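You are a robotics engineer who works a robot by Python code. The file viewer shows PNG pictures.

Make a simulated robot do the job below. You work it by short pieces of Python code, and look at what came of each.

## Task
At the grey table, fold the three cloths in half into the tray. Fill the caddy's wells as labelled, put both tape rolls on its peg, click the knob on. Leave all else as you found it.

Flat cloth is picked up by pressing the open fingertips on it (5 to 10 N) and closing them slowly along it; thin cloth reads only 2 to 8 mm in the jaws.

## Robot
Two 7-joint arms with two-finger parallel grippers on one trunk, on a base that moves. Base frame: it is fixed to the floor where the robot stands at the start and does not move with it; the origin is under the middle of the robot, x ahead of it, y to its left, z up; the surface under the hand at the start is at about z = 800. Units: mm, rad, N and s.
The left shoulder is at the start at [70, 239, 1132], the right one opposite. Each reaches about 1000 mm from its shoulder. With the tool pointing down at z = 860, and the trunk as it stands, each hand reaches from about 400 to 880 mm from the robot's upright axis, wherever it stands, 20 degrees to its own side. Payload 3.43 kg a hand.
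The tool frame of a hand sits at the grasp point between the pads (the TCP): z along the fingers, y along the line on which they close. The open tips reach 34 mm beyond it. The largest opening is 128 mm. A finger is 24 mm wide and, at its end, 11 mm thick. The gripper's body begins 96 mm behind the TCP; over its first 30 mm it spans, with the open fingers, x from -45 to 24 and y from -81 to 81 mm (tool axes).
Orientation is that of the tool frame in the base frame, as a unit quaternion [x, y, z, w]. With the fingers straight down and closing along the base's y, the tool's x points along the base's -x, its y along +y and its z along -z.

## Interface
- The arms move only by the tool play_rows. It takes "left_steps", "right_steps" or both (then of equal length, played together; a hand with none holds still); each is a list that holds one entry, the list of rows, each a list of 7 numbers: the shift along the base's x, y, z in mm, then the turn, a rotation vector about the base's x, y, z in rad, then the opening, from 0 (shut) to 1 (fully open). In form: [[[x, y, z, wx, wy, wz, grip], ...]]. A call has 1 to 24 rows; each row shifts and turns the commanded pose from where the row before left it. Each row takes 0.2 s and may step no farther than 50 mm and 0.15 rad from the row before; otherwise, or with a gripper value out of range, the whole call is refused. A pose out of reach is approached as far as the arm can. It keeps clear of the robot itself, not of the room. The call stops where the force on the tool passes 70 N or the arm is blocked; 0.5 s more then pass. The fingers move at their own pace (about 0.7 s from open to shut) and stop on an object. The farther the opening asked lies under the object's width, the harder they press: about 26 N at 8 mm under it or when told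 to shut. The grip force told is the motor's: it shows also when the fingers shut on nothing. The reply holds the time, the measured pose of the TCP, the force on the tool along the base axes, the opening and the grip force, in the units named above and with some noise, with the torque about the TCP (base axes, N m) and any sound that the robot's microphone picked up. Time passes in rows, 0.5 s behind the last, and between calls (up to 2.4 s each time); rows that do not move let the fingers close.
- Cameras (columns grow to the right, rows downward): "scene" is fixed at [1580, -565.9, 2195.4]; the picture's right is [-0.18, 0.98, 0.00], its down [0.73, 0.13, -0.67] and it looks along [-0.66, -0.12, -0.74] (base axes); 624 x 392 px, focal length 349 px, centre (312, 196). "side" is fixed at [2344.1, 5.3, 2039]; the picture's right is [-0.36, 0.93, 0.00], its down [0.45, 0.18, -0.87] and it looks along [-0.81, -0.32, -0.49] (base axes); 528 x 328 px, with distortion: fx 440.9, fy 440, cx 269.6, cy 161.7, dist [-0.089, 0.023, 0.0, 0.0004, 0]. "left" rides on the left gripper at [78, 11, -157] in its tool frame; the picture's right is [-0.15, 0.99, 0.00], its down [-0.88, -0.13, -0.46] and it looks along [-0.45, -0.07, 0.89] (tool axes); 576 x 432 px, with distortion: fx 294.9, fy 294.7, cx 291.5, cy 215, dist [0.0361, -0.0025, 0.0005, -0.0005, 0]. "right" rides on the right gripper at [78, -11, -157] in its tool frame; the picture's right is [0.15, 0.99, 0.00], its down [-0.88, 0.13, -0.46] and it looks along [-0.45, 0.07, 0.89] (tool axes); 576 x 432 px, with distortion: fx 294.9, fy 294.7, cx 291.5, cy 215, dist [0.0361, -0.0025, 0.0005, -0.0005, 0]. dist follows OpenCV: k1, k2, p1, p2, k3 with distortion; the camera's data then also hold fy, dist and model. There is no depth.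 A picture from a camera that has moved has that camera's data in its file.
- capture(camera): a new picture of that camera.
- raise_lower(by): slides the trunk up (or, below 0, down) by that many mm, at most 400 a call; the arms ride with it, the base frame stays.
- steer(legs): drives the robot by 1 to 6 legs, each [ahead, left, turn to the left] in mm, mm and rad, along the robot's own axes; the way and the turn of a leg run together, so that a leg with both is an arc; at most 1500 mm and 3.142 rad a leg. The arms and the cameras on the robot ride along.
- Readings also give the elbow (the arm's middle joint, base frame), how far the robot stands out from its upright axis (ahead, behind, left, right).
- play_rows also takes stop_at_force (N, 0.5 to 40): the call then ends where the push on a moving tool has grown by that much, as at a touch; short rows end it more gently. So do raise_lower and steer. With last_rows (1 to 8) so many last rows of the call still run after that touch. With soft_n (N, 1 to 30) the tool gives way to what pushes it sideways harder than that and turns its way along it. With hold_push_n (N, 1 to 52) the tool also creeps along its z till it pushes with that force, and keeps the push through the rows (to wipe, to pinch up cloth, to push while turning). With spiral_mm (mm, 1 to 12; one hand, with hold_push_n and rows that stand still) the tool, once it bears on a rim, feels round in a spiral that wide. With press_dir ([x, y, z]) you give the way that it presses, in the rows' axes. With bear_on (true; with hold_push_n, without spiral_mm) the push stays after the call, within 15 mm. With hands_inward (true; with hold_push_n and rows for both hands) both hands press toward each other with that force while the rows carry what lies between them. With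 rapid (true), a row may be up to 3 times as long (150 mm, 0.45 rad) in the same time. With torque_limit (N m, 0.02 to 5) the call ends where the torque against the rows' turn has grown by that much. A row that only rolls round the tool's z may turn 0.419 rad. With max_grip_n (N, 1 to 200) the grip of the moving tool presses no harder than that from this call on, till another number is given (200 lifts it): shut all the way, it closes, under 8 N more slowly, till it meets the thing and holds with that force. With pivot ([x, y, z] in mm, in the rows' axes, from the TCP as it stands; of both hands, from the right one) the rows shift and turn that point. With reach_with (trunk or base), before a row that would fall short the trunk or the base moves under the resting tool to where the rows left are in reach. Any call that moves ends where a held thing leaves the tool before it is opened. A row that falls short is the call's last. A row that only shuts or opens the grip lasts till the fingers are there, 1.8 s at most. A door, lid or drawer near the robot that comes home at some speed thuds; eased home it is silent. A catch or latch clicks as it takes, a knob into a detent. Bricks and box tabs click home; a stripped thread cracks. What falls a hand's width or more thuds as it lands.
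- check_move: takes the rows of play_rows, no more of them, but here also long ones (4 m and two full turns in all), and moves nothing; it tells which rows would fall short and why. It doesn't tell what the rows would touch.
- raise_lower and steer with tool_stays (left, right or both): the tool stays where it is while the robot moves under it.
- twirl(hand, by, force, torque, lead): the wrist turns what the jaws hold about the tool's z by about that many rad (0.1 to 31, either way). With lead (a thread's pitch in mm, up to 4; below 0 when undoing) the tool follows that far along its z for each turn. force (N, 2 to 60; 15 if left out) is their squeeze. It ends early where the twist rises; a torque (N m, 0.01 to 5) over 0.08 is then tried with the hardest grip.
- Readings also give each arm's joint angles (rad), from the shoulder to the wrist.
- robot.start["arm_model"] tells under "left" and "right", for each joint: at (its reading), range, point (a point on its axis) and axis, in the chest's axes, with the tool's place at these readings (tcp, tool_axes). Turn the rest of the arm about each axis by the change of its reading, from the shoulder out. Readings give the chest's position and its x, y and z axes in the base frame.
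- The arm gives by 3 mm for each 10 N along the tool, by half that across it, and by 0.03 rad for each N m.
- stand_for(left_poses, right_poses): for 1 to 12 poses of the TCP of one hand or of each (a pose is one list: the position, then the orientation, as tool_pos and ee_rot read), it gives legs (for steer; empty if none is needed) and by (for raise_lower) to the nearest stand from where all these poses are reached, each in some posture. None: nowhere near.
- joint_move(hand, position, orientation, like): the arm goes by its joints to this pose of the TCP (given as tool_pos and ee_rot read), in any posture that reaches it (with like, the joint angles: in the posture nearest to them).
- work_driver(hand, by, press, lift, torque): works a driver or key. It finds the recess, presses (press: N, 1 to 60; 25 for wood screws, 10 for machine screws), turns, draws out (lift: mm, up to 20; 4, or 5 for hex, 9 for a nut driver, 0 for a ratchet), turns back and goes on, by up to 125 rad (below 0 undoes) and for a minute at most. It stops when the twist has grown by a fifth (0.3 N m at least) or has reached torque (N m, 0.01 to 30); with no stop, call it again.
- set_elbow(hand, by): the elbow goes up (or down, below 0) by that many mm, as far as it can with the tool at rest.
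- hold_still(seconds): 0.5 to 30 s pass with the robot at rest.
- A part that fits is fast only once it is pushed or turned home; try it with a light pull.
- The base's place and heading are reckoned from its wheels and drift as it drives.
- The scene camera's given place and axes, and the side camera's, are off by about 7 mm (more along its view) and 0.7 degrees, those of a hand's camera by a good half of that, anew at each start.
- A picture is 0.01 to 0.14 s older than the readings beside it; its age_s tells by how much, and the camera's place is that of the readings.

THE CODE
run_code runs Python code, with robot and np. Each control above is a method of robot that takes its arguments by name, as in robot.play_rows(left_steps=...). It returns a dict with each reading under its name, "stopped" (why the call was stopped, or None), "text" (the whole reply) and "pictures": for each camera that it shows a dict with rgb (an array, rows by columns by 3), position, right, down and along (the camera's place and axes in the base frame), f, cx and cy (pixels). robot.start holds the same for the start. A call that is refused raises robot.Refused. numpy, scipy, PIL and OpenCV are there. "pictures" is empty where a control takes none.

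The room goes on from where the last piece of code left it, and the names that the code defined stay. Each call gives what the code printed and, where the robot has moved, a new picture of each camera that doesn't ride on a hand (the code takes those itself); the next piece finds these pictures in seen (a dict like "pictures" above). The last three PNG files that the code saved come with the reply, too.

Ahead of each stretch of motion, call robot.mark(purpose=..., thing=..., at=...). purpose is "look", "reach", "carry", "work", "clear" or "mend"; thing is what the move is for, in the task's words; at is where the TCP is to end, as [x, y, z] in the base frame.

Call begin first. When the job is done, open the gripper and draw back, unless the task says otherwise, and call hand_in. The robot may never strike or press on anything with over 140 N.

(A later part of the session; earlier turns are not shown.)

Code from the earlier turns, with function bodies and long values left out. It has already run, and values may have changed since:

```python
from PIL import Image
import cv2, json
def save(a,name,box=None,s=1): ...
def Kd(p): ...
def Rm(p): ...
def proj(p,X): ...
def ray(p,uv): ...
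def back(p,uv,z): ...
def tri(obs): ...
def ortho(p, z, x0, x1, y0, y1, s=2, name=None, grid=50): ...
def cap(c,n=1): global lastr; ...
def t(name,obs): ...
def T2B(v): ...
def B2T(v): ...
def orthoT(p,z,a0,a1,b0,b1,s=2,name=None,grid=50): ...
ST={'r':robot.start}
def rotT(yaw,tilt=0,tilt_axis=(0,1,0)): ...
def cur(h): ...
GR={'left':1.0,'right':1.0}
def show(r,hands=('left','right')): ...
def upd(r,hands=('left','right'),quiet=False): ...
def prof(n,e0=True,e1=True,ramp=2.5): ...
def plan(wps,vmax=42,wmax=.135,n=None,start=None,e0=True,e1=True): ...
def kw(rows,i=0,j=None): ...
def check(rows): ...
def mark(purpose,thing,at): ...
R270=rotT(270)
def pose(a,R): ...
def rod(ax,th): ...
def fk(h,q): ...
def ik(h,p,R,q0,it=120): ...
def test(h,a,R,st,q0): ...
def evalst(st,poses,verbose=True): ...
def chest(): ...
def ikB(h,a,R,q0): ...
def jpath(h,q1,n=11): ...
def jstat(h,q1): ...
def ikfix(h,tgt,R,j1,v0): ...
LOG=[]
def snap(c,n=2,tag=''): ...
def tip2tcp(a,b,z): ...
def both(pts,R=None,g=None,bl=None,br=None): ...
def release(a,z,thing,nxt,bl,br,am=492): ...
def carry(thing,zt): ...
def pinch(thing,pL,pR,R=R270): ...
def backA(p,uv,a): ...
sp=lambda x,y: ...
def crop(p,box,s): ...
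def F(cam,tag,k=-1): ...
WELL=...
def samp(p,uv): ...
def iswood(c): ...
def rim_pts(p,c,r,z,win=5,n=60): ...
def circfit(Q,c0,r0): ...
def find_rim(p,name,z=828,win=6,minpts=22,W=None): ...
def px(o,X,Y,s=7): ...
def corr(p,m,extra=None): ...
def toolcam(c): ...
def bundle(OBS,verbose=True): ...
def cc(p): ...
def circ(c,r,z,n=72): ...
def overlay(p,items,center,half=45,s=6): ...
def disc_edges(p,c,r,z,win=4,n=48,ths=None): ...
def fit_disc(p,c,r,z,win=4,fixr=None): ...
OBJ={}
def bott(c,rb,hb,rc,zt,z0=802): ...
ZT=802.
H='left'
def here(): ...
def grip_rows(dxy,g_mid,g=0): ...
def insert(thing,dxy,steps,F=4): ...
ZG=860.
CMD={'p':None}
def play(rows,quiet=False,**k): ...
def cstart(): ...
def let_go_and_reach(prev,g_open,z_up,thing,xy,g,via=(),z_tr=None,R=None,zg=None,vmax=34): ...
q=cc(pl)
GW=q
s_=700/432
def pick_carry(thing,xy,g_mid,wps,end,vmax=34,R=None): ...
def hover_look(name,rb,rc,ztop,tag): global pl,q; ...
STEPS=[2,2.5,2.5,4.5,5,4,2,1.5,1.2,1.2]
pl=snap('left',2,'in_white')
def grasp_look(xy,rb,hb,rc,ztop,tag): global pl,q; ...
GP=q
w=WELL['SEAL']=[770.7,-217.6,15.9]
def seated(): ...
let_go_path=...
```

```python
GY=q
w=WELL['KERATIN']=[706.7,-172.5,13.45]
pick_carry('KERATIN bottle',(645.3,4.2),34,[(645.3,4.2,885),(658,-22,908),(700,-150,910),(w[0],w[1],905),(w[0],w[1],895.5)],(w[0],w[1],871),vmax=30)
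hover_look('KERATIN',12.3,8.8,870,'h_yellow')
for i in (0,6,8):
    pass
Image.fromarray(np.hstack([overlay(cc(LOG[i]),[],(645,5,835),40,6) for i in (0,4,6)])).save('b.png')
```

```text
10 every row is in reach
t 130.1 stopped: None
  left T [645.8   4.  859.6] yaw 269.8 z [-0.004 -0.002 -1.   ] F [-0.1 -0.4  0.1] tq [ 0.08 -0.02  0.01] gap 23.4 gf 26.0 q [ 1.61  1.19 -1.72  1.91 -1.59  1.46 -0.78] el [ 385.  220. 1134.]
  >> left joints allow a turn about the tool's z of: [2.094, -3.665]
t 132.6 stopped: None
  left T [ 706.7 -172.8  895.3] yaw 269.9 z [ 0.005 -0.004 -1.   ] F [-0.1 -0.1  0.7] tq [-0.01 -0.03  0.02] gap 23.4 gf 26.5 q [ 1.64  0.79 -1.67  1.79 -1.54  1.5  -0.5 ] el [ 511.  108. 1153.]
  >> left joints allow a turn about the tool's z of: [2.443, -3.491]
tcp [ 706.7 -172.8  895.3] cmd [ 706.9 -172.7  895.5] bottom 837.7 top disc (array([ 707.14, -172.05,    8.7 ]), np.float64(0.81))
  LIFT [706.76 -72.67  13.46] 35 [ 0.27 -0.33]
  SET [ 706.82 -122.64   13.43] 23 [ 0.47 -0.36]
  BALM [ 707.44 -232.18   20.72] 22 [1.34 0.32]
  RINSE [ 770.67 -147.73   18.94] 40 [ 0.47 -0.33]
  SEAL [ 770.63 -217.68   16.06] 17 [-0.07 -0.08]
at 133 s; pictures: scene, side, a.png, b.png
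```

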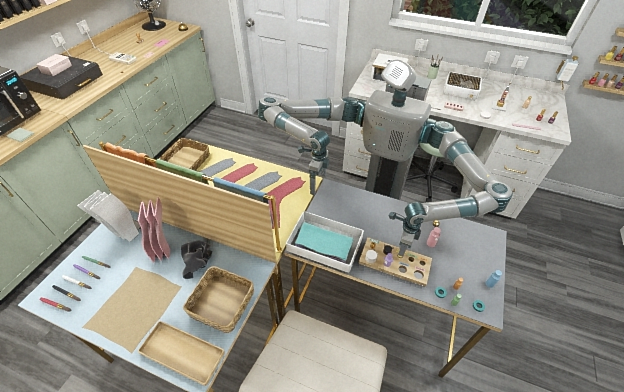

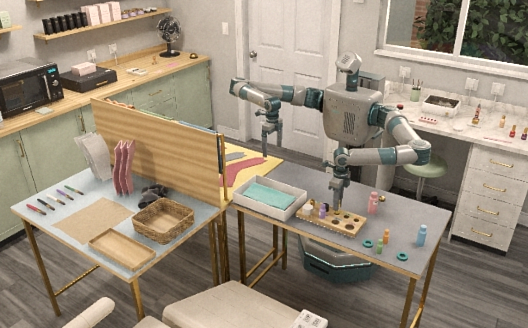

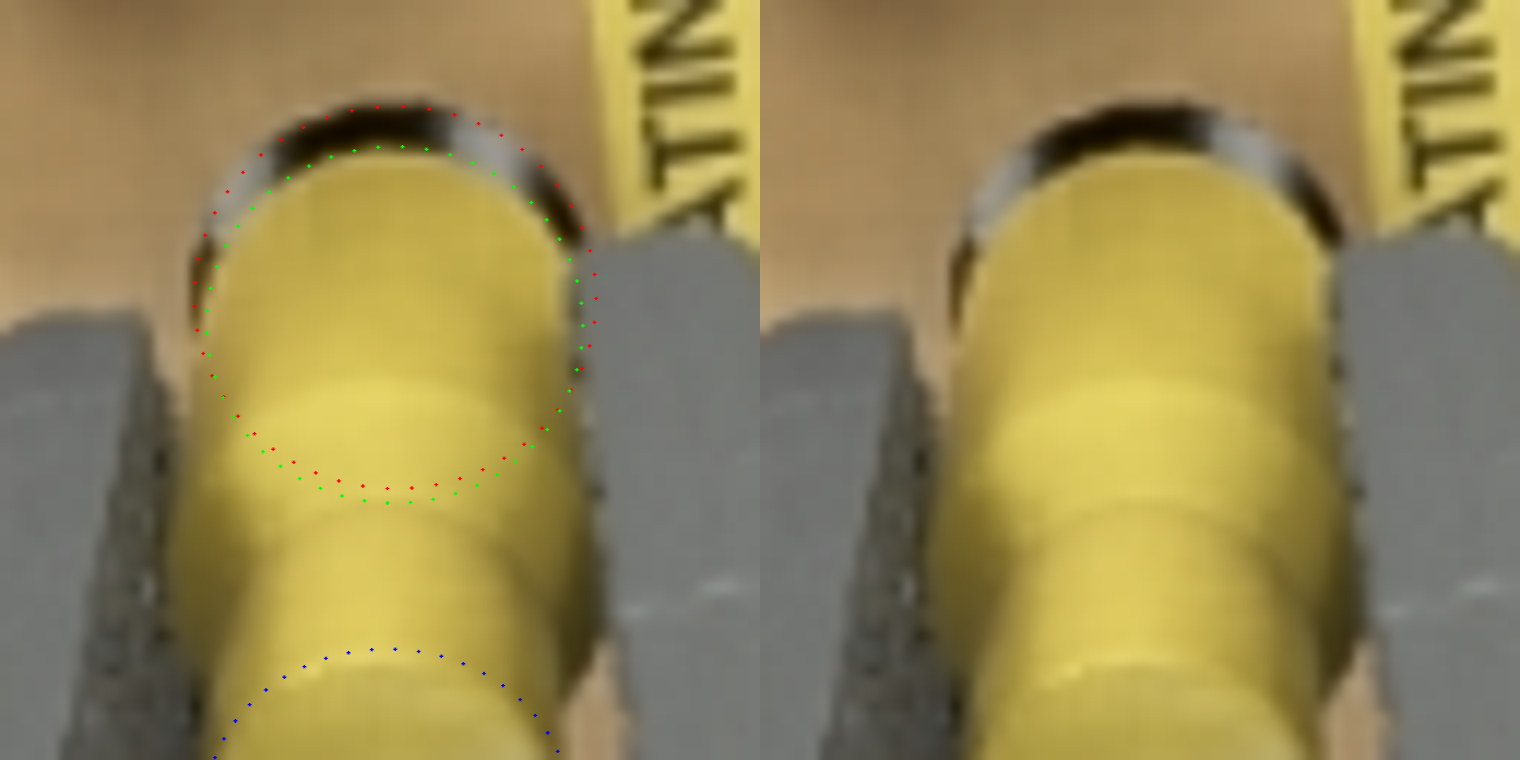

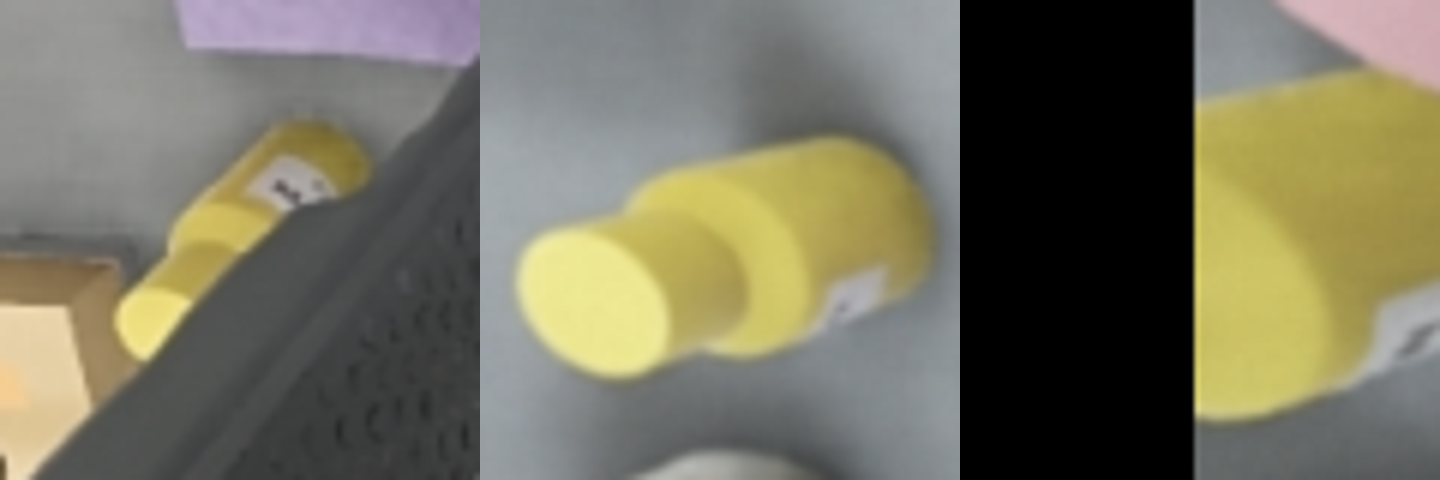

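```python
insert('KERATIN bottle',(-0.3,0.1),STEPS)
if seated():
    t0=B2T(CMD['p']); xy=(681.8,221.5)
    let_go_path('KERATIN bottle',35,'RINSE bottle',[((t0[0],t0[1],915),R270,35),((t0[0]-2,t0[1]+35,935),R270,38),((683,195,955),R270,50),((*xy,932),R270,50),((*xy,ZG),R270,50)],vmax=38)
    c=grasp_look(xy,17.7,870,12.8,898.4,'g_blue')
```

```text
t 134.7 stopped: None
  left T [ 706.1 -173.3  870.8] yaw 269.8 z [ 0.005 -0.004 -1.   ] F [-0.5 -1.   3.6] tq [0.12 0.05 0.02] gap 23.4 gf 25.8 q [ 1.6   0.79 -1.68  1.79 -1.58  1.47 -0.5 ] el [ 511.  107. 1140.]
  >> left joints allow a turn about the tool's z of: [2.443, -3.491]
bottom z 813.2
16 every row is in reach
t 139.0 stopped: None
  left T [682.1 222.8 858.7] yaw 270.1 z [-0.     0.003 -1.   ] F [-0.2 -0.4  0.6] tq [ 0.05 -0.07  0.01] gap 50.4 gf 0.0 q [ 1.62  1.3  -1.73  1.39 -1.54  1.46 -1.41] el [ 342.  241. 1133.]
  >> left joints allow a turn about the tool's z of: [1.571, -4.363]
tcp [682.1 222.8 858.7] top disc (array([680.67, 221.8 ,  12.7 ]), np.float64(0.77))
at 139 s; pictures: scene, side, a.png
```

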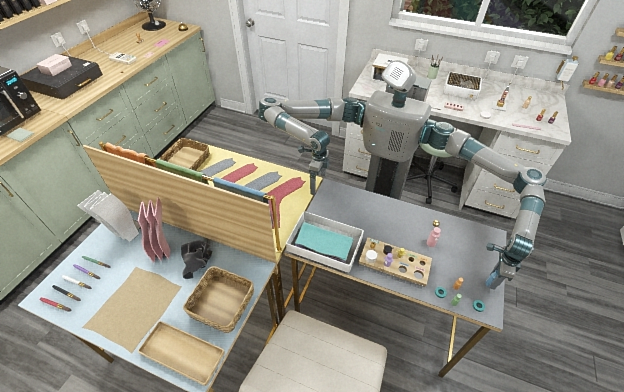

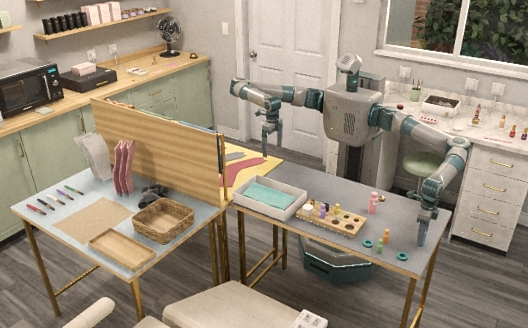

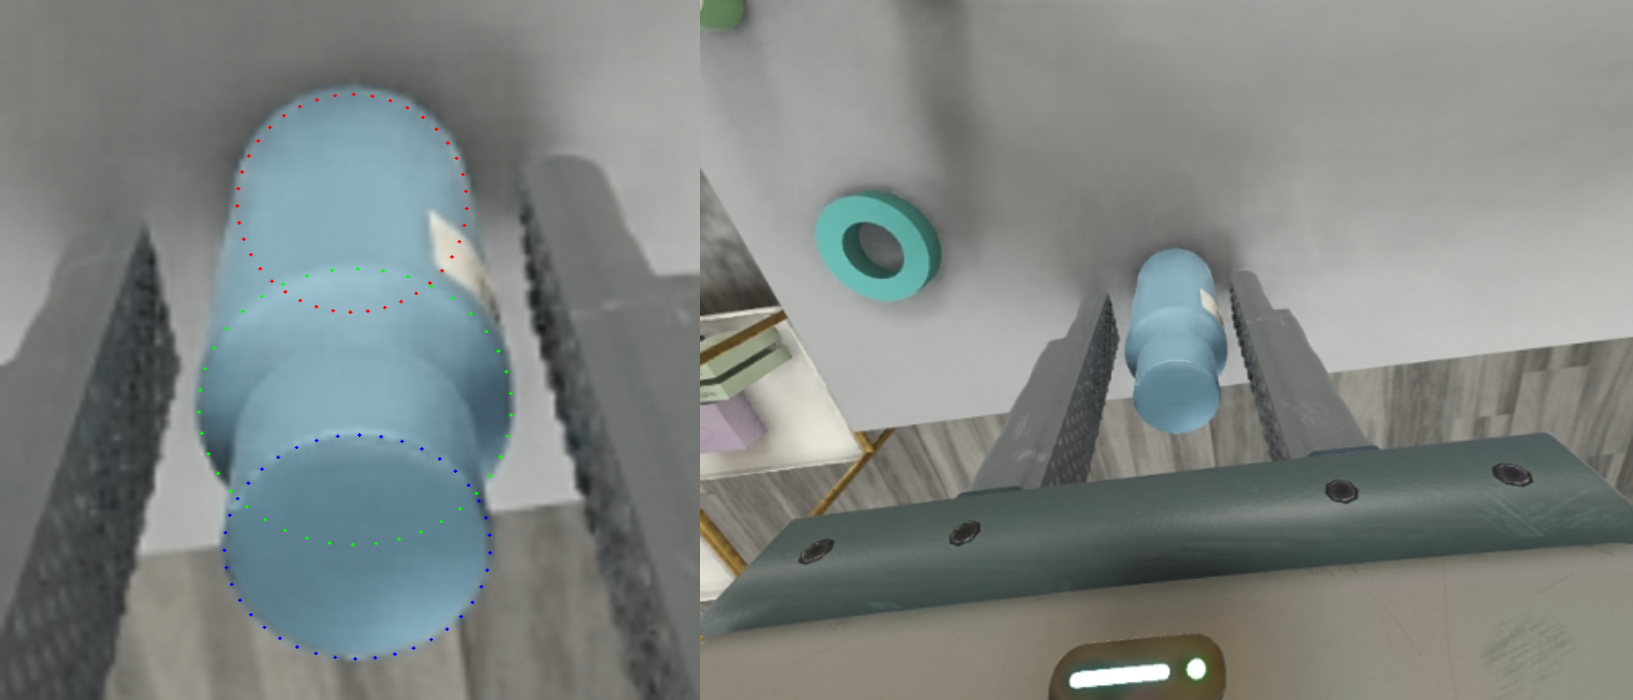

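```python
GB=q
w=WELL['RINSE']=[770.7,-147.6,18.95]
pick_carry('RINSE bottle',(680.8,220.8),44,[(680.8,220.8,895),(686,170,932),(705,50,936),(762,-90,922),(w[0],w[1]+4,910),(w[0],w[1],895.5)],(w[0],w[1],871),vmax=36)
hover_look('RINSE',17.8,12.7,899.5,'h_blue')
```

```text
15 every row is in reach
t 139.9 stopped: None
  left T [681.2 220.8 859. ] yaw 270.1 z [-0.003 -0.    -1.   ] F [-0.1  0.4  0.9] tq [-0.07 -0.01  0.01] gap 34.8 gf 26.7 q [ 1.62  1.3  -1.72  1.39 -1.54  1.46 -1.41] el [ 342.  242. 1133.]
  >> left joints allow a turn about the tool's z of: [1.571, -4.363]
t 144.1 stopped: None
  left T [ 770.2 -147.6  895.3] yaw 270.1 z [-0.002  0.001 -1.   ] F [-0.4 -0.3  0.3] tq [ 0.04 -0.09 -0.01] gap 34.8 gf 26.0 q [ 1.65  0.74 -1.68  1.54 -1.52  1.51 -0.7 ] el [ 524.   88. 1153.]
  >> left joints allow a turn about the tool's z of: [2.269, -3.665]
tcp [ 770.2 -147.6  895.3] cmd [ 770.6 -147.5  895.4] bottom 838.3 top disc (array([ 770.53, -148.73,   12.56]), np.float64(0.77))
  LIFT [706.8  -72.6   13.55] 20 [ 0.31 -0.26]
  SET [ 706.77 -122.69   13.53] 40 [ 0.42 -0.42]
at 144 s; pictures: scene, side, a.png
```

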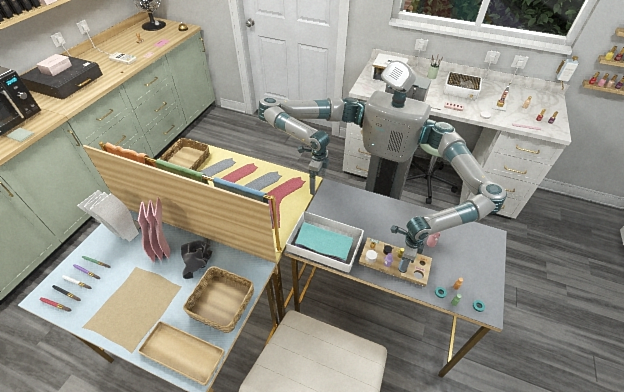

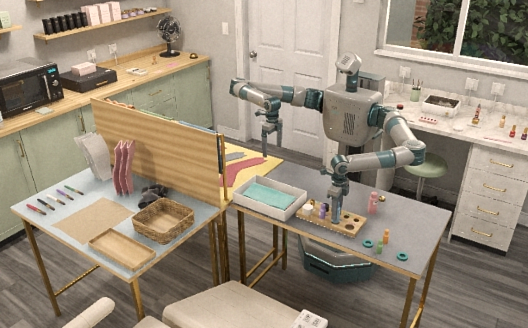

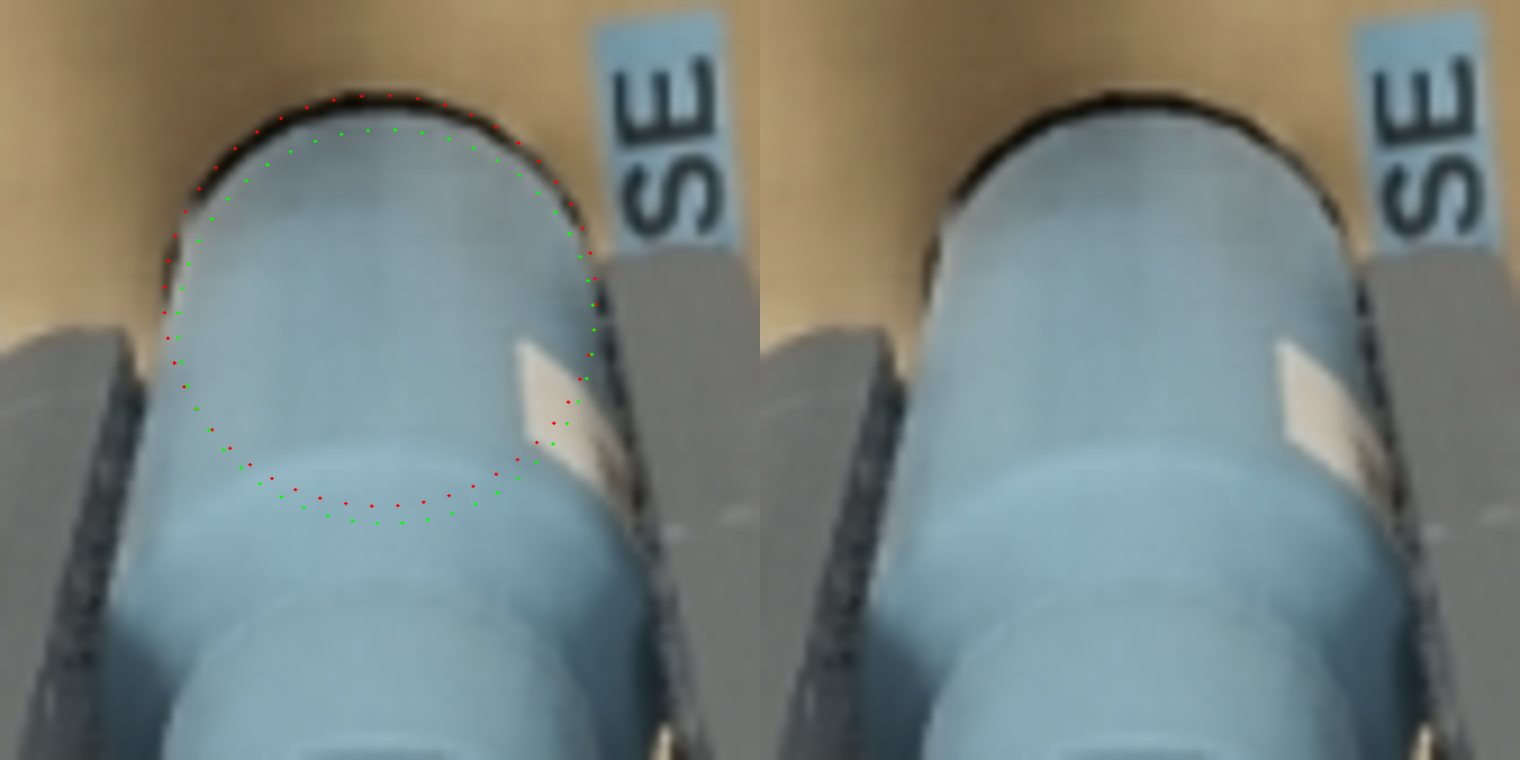

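```python
f1=fit_disc(GW,OBJ['orange_1'][:2],9,867,2); c0=B2T(back(GP,((845-700)/s_,196/s_),867))[0]; f2=fit_disc(GP,c0[:2],9,867,3)
X,e=tri([(GW,proj(GW,T2B((*f1[0][:2],867)))[0]),(GP,proj(GP,T2B((*f2[0][:2],867)))[0])]); OBJ['orange']=B2T(X); print('orange',B2T(X).round(1),e)
OBJ['green']=B2T(back(GW,proj(GW,T2B(OBJ['green_1'])),869))[0]; print('green',OBJ['green'].round(1))
Image.fromarray(np.hstack([overlay(GW,bott(OBJ['green'],12.2,841,9,869),(*OBJ['green'][:2],840),60,6),overlay(GP,bott(OBJ['orange'],12.2,841,9,OBJ['orange'][2]),(*OBJ['orange'][:2],840),60,6)])).save('b.png')
insert('RINSE bottle',(0.0,1.3),STEPS)
```

```text
orange [752.1  86.5 869.2] [array([ 0., -0.]), array([-0.,  0.])]
green [830.5  87.9 869. ]
t 146.3 stopped: None
  left T [ 770.5 -146.   870.8] yaw 270.1 z [-0.002  0.001 -1.   ] F [-0.2  0.4  1.8] tq [ 0.06 -0.04  0.02] gap 34.8 gf 26.0 q [ 1.61  0.74 -1.69  1.53 -1.54  1.48 -0.7 ] el [ 524.   88. 1140.]
  >> left joints allow a turn about the tool's z of: [2.269, -3.665]
bottom z 813.8
at 146 s; pictures: scene, side, b.png
```

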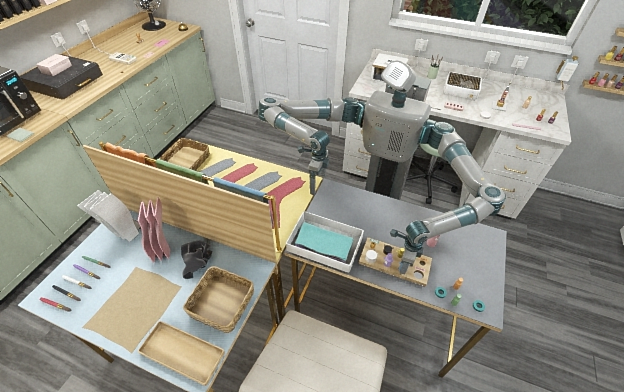

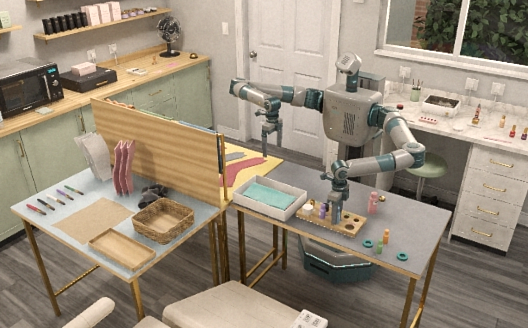

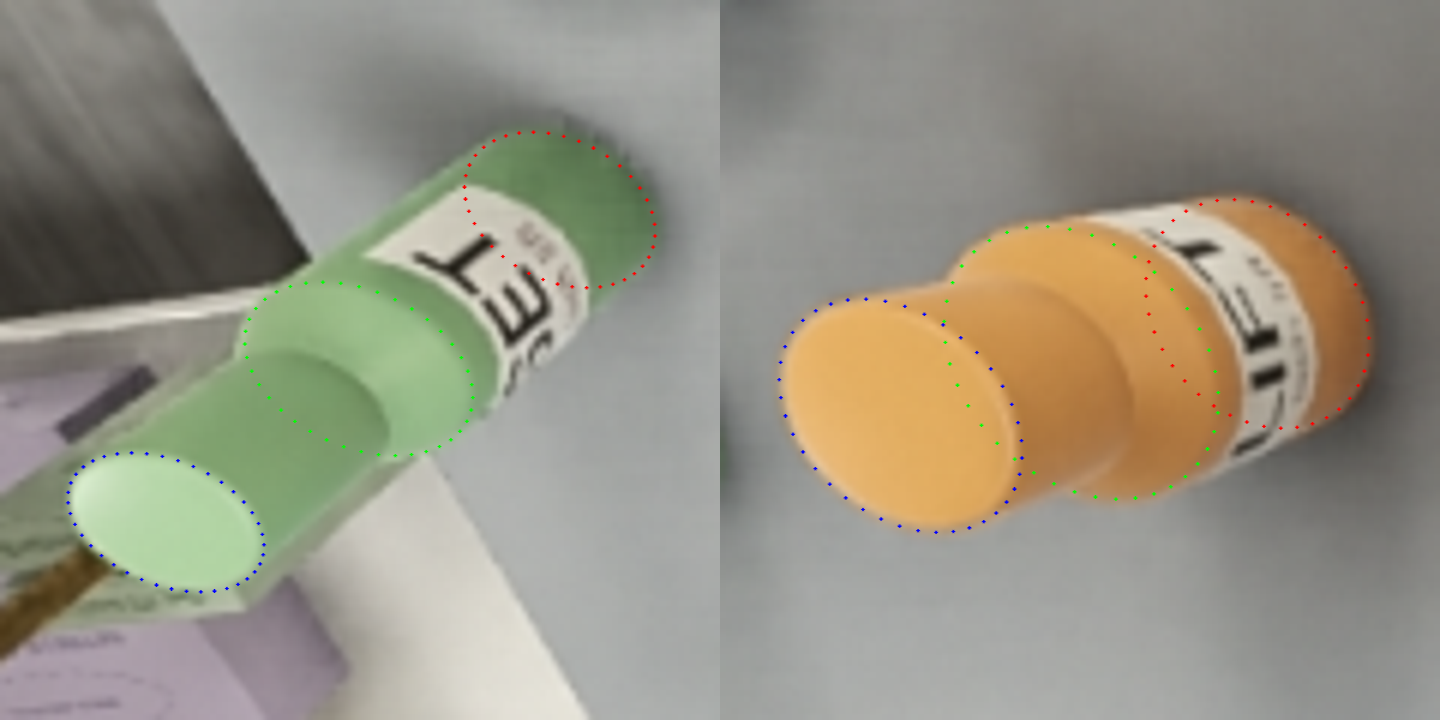

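```python
t0=B2T(CMD['p']); xy=(830.2,87.3)
let_go_path('RINSE bottle',46,'SET bottle',[((t0[0],t0[1],940),R270,46),((t0[0]+4,t0[1]+35,955),R270,44),((825,62,932),R270,40),((*xy,905),R270,40),((*xy,ZG-1),R270,40)],vmax=36)
c=grasp_look(xy,12.1,840,8.9,869.2,'g_green')
```

```text
13 every row is in reach
t 150.8 stopped: None
  left T [830.   87.1 858.5] yaw 270.1 z [ 0.003  0.    -1.   ] F [ 0.3 -0.1  0.9] tq [0.01 0.05 0.  ] gap 39.8 gf 0.1 q [ 1.56  0.87 -1.65  1.03 -1.53  1.48 -1.34] el [ 490.  132. 1125.]
  >> left joints allow a turn about the tool's z of: [1.571, -4.363]
tcp [830.   87.1 858.5] top disc (array([830.82,  87.89,   8.81]), np.float64(0.9))
at 151 s; pictures: scene, side, a.png
```

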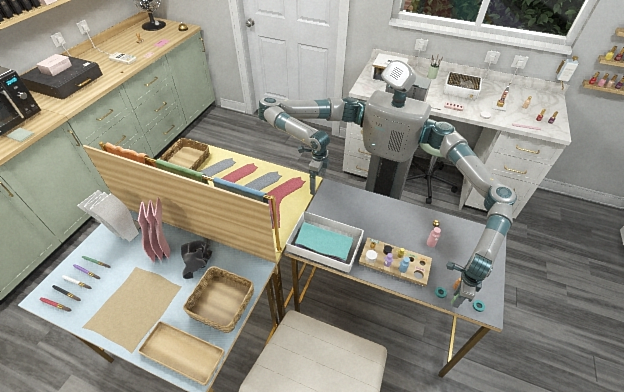

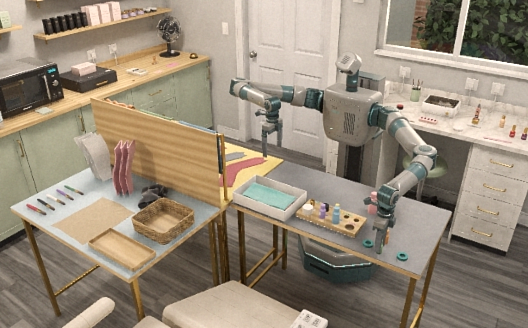

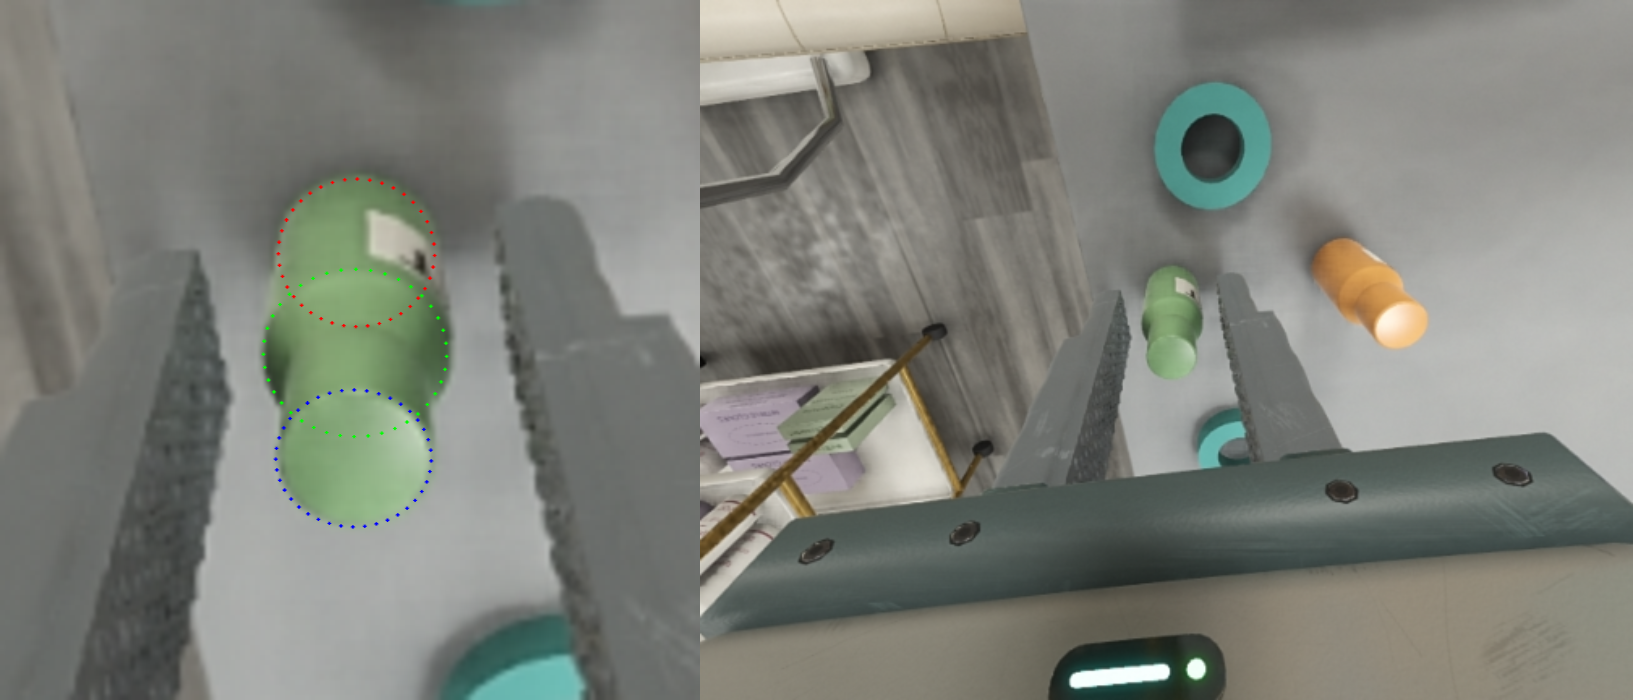

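```python
GG=q
w=WELL['SET']=[706.8,-122.6,13.45]
pick_carry('SET bottle',(830.8,87.5),34,[(830.8,87.5,890),(818,45,922),(730,-50,920),(709,-108,910),(w[0],w[1],902),(w[0],w[1],894.5)],(w[0],w[1],870),vmax=32)
hover_look('SET',12.15,8.8,869.2,'h_green')
```

```text
12 every row is in reach
t 151.5 stopped: None
  left T [831.2  87.9 858.3] yaw 270.1 z [ 0.002 -0.001 -1.   ] F [-0.3  0.   1.1] tq [-0.05 -0.02 -0.02] gap 23.4 gf 26.4 q [ 1.56  0.86 -1.65  1.01 -1.53  1.48 -1.35] el [ 491.  131. 1125.]
  >> left joints allow a turn about the tool's z of: [1.571, -4.363]
t 154.4 stopped: None
  left T [ 707.3 -122.8  894.6] yaw 270.1 z [-0.005 -0.003 -1.   ] F [-0.2 -0.6  0.6] tq [ 0.11 -0.03  0.01] gap 23.4 gf 25.6 q [ 1.66  0.88 -1.68  1.78 -1.52  1.51 -0.6 ] el [ 486.  136. 1152.]
  >> left joints allow a turn about the tool's z of: [2.269, -3.491]
tcp [ 707.3 -122.8  894.6] cmd [ 707.  -122.6  894.4] bottom 838.3 top disc (array([ 707.81, -122.09,    8.58]), np.float64(0.9))
  LIFT [706.98 -72.67  13.51] 25 [ 0.49 -0.32]
  WASH [770.48 -77.67  22.26] 20 [ 0.27 -0.19]
at 154 s; pictures: scene, side, a.png
```

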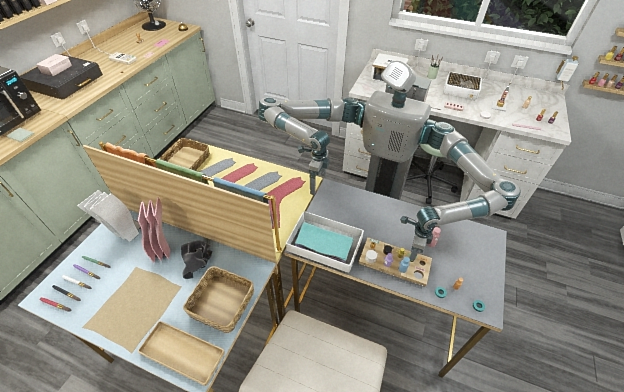

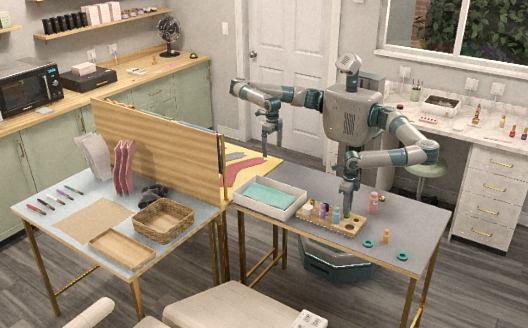

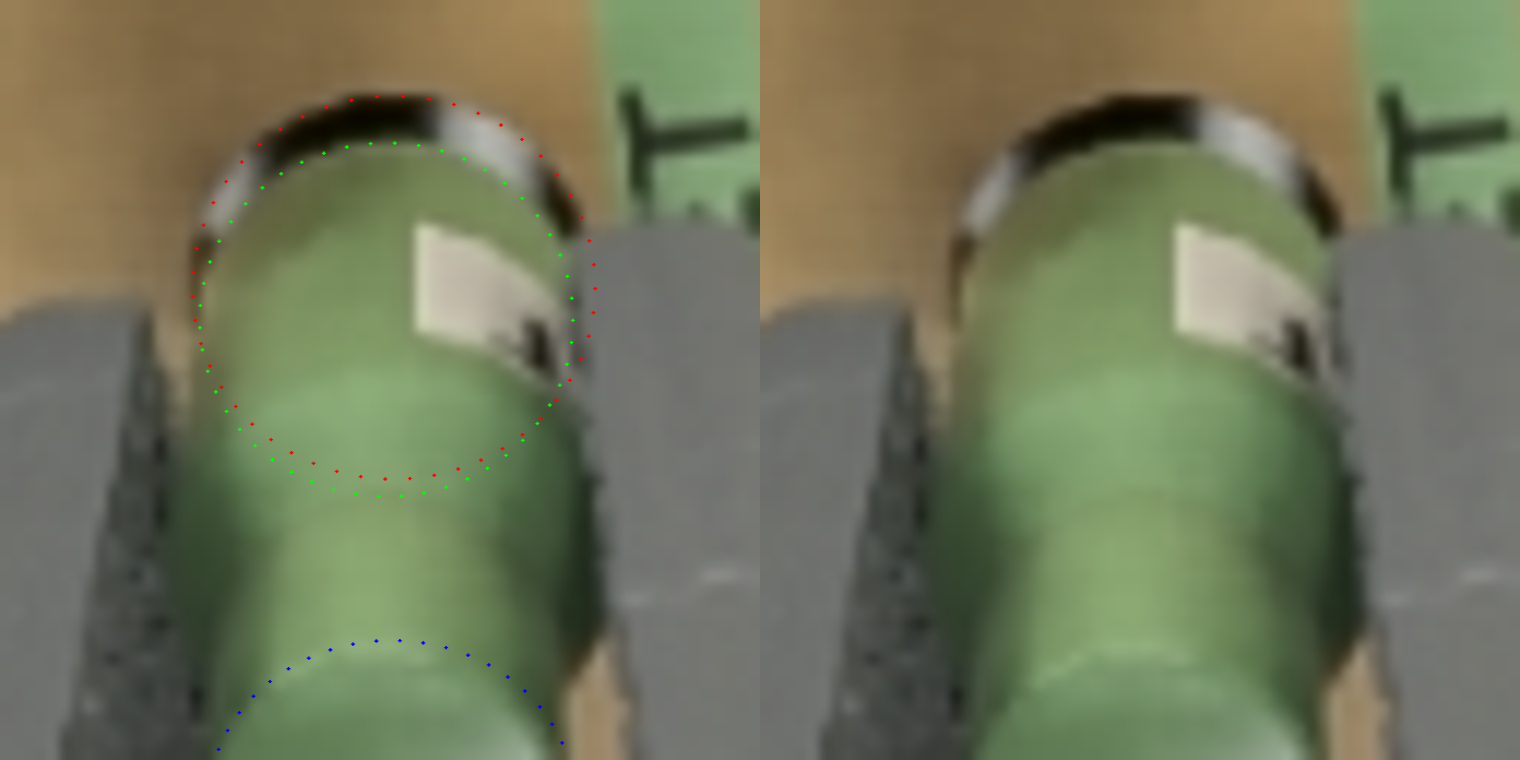

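```python
f=fit_disc(GY,(562,-50),14.9,908.8,3); print('pink',f)
insert('SET bottle',(-0.1,0.0),STEPS)
if seated():
    t0=B2T(CMD['p']); xy=(562.8,-50.8)
    let_go_path('SET bottle',35,'WASH bottle',[((t0[0],t0[1],918),R270,35),((t0[0]-30,t0[1]+14,950),R270,42),((585,-60,966),R270,56),((*xy,945),R270,56),((*xy,ZG),R270,56)],vmax=34)
    c=grasp_look(xy,20.8,878,14.9,908.8,'g_pink')
```

```text
pink (array([562.44856685, -50.60801692,  14.97414404]), np.float64(0.9791666666666666))
t 157.2 stopped: stopped in row 10 (left hand): the force on the tool changed by as much as was asked; the commanded pose now lies on the row's line, as far along as the tool got
  left T [ 707.3 -123.1  870.3] yaw 270.1 z [-0.004 -0.002 -1.   ] F [ 0.1 -0.1  1.7] tq [0.02 0.   0.01] gap 23.4 gf 25.8 q [ 1.62  0.88 -1.69  1.78 -1.56  1.48 -0.6 ] el [ 488.  135. 1140.]
  >> left joints allow a turn about the tool's z of: [2.269, -3.491]
  >> stopped in row 10 (left hand): the force on the tool changed by as much as was asked; the commanded pose now lies on the row's line, as far along as the tool got
bottom z 814.0
12 every row is in reach
t 160.6 stopped: None
  left T [562.7 -50.7 860.1] yaw 270.1 z [-0.002  0.004 -1.   ] F [-0.1  0.3  0.9] tq [-0.06 -0.02  0.02] gap 54.3 gf 0.1 q [ 1.62  1.22 -1.73  2.22 -1.63  1.47 -0.49] el [ 372.  227. 1134.]
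  >> left joints allow a turn about the tool's z of: [2.443, -3.491]
tcp [562.7 -50.7 860.1] top disc (array([562.73, -50.09,  15.03]), np.float64(0.81))
at 161 s; pictures: scene, side, a.png
```

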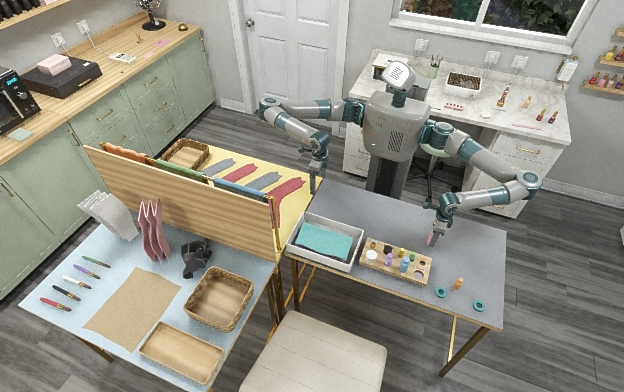

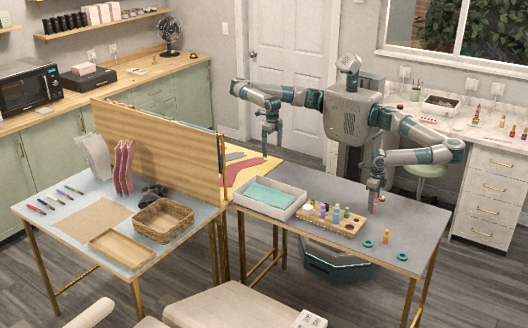

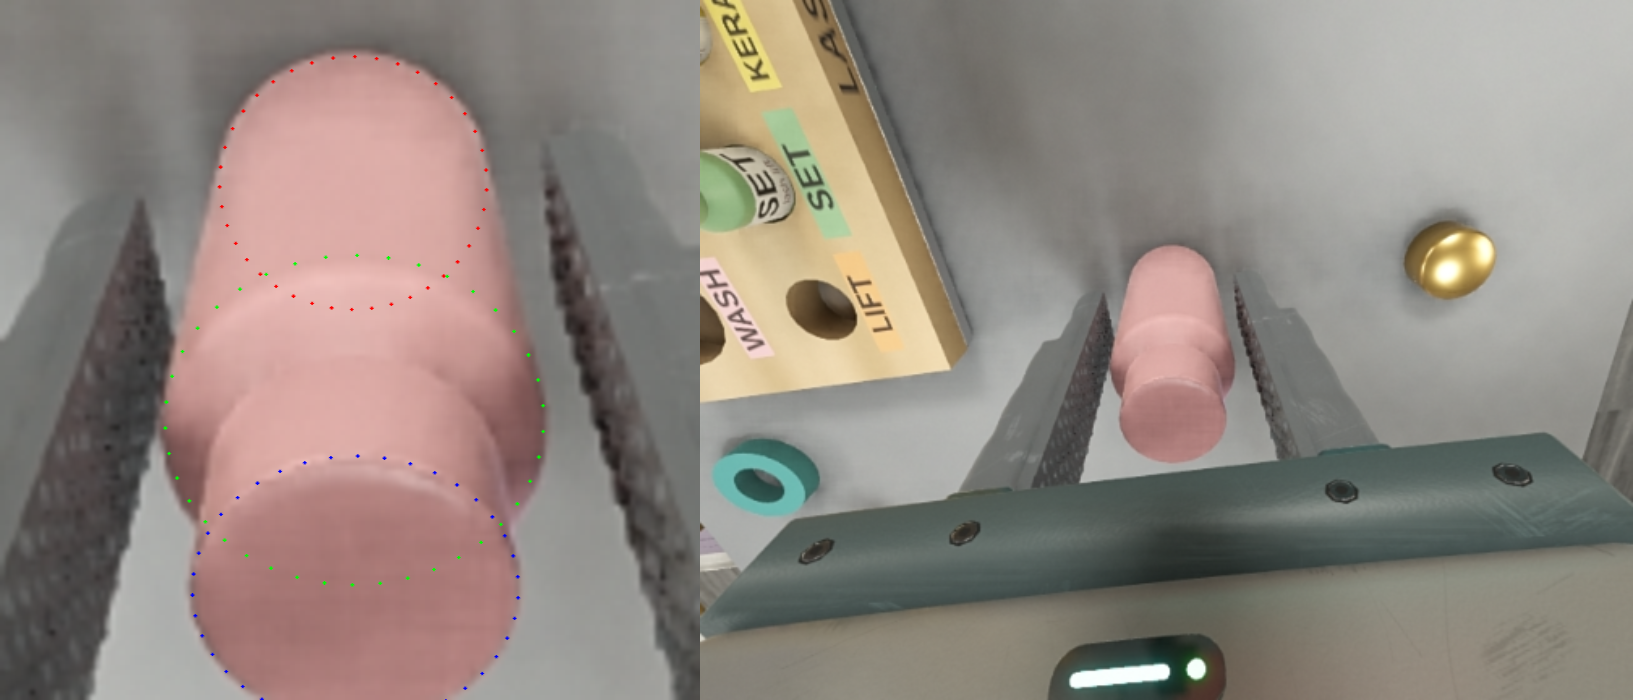

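```python
GK=q
w=WELL['WASH']=[770.5,-77.7,22.0]
pick_carry('WASH bottle',(562.8,-50.8),50,[(562.8,-50.8,888),(595,-52,912),(740,-68,914),(w[0],w[1],905),(w[0],w[1],896)],(w[0],w[1],872),vmax=32)
hover_look('WASH',20.8,14.9,909.5,'h_pink')
```

```text
10 every row is in reach
t 161.1 stopped: None
  left T [562.6 -50.7 860. ] yaw 270.1 z [-0.003  0.003 -1.   ] F [-0.9  0.   0.6] tq [ 0.01 -0.07  0.02] gap 41.1 gf 25.8 q [ 1.62  1.22 -1.73  2.22 -1.63  1.47 -0.49] el [ 372.  227. 1134.]
  >> left joints allow a turn about the tool's z of: [2.443, -3.491]
t 163.6 stopped: None
  left T [770.4 -77.1 896.1] yaw 270.1 z [ 0.001 -0.006 -1.   ] F [ 0.1 -0.5 -0.3] tq [0.07 0.   0.02] gap 41.1 gf 25.7 q [ 1.63  0.85 -1.66  1.52 -1.53  1.52 -0.83] el [ 495.  127. 1147.]
  >> left joints allow a turn about the tool's z of: [2.094, -3.84]
tcp [770.4 -77.1 896.1] cmd [770.4 -77.5 896. ] bottom 838.1 top disc (array([770.12, -76.36,  14.59]), np.float64(0.65))
  LIFT [706.86 -72.71  13.54] 37 [ 0.37 -0.37]
  KERATIN [ 706.66 -172.68   13.87] 20 [-0.04 -0.18]
at 164 s; pictures: scene, side, a.png
```

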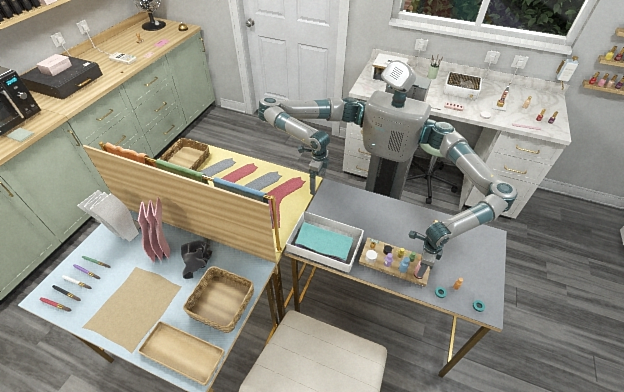

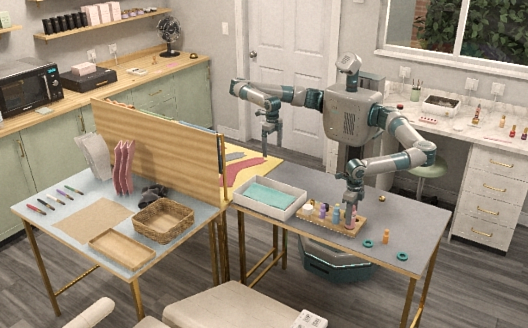

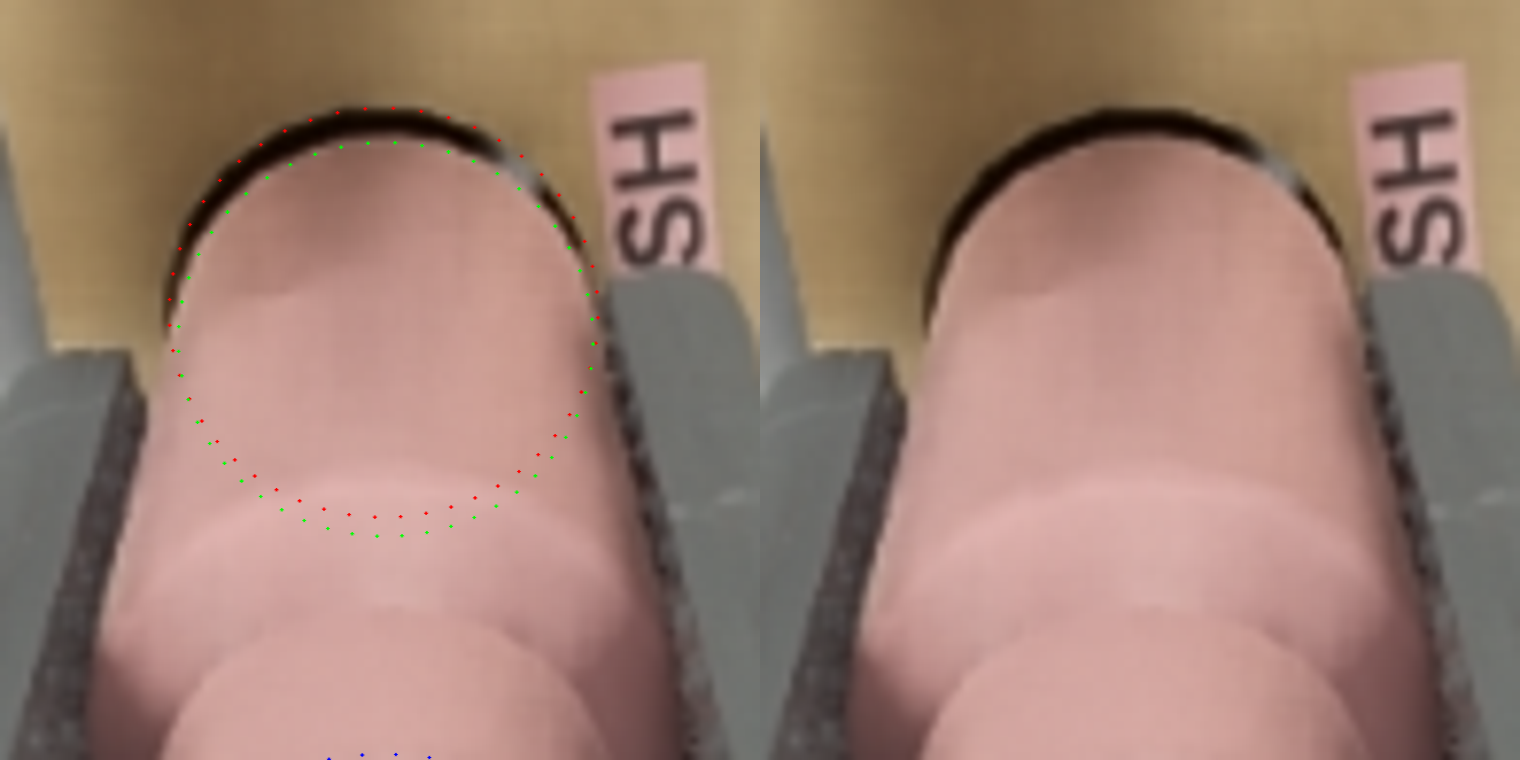

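```python
insert('WASH bottle',(0.3,0.3),STEPS)
if seated():
    t0=B2T(CMD['p']); xy=(752.3,86.2)
    let_go_path('WASH bottle',52,'LIFT bottle',[((t0[0],t0[1],935),R270,52),((t0[0]-1,t0[1]+38,952),R270,50),((755,65,932),R270,40),((*xy,905),R270,40),((*xy,ZG-1),R270,40)],vmax=34)
    c=grasp_look(xy,12.15,840,8.9,869.2,'g_orange')
```

```text
t 166.3 stopped: stopped in row 10 (left hand): the force on the tool changed by as much as was asked; the commanded pose now lies on the row's line, as far along as the tool got
  left T [771.  -77.6 872.2] yaw 270.1 z [ 0.001 -0.006 -1.   ] F [-0.3  0.8  1. ] tq [-0.03 -0.02  0.02] gap 41.1 gf 25.7 q [ 1.6   0.85 -1.66  1.51 -1.55  1.49 -0.83] el [ 497.  125. 1136.]
  >> left joints allow a turn about the tool's z of: [2.094, -3.84]
  >> stopped in row 10 (left hand): the force on the tool changed by as much as was asked; the commanded pose now lies on the row's line, as far along as the tool got
bottom z 814.2
11 every row is in reach
t 169.3 stopped: None
  left T [752.5  86.6 858.3] yaw 270.1 z [ 0.004  0.002 -1.   ] F [-0.2 -0.   0.3] tq [-0.01 -0.05  0.01] gap 41.6 gf 0.1 q [ 1.56  1.07 -1.65  1.41 -1.57  1.48 -1.15] el [ 428.  191. 1127.]
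  >> left joints allow a turn about the tool's z of: [1.745, -4.014]
tcp [752.5  86.6 858.3] top disc (array([752.55,  86.49,   8.75]), np.float64(0.96))
at 169 s; pictures: scene, side, a.png
```

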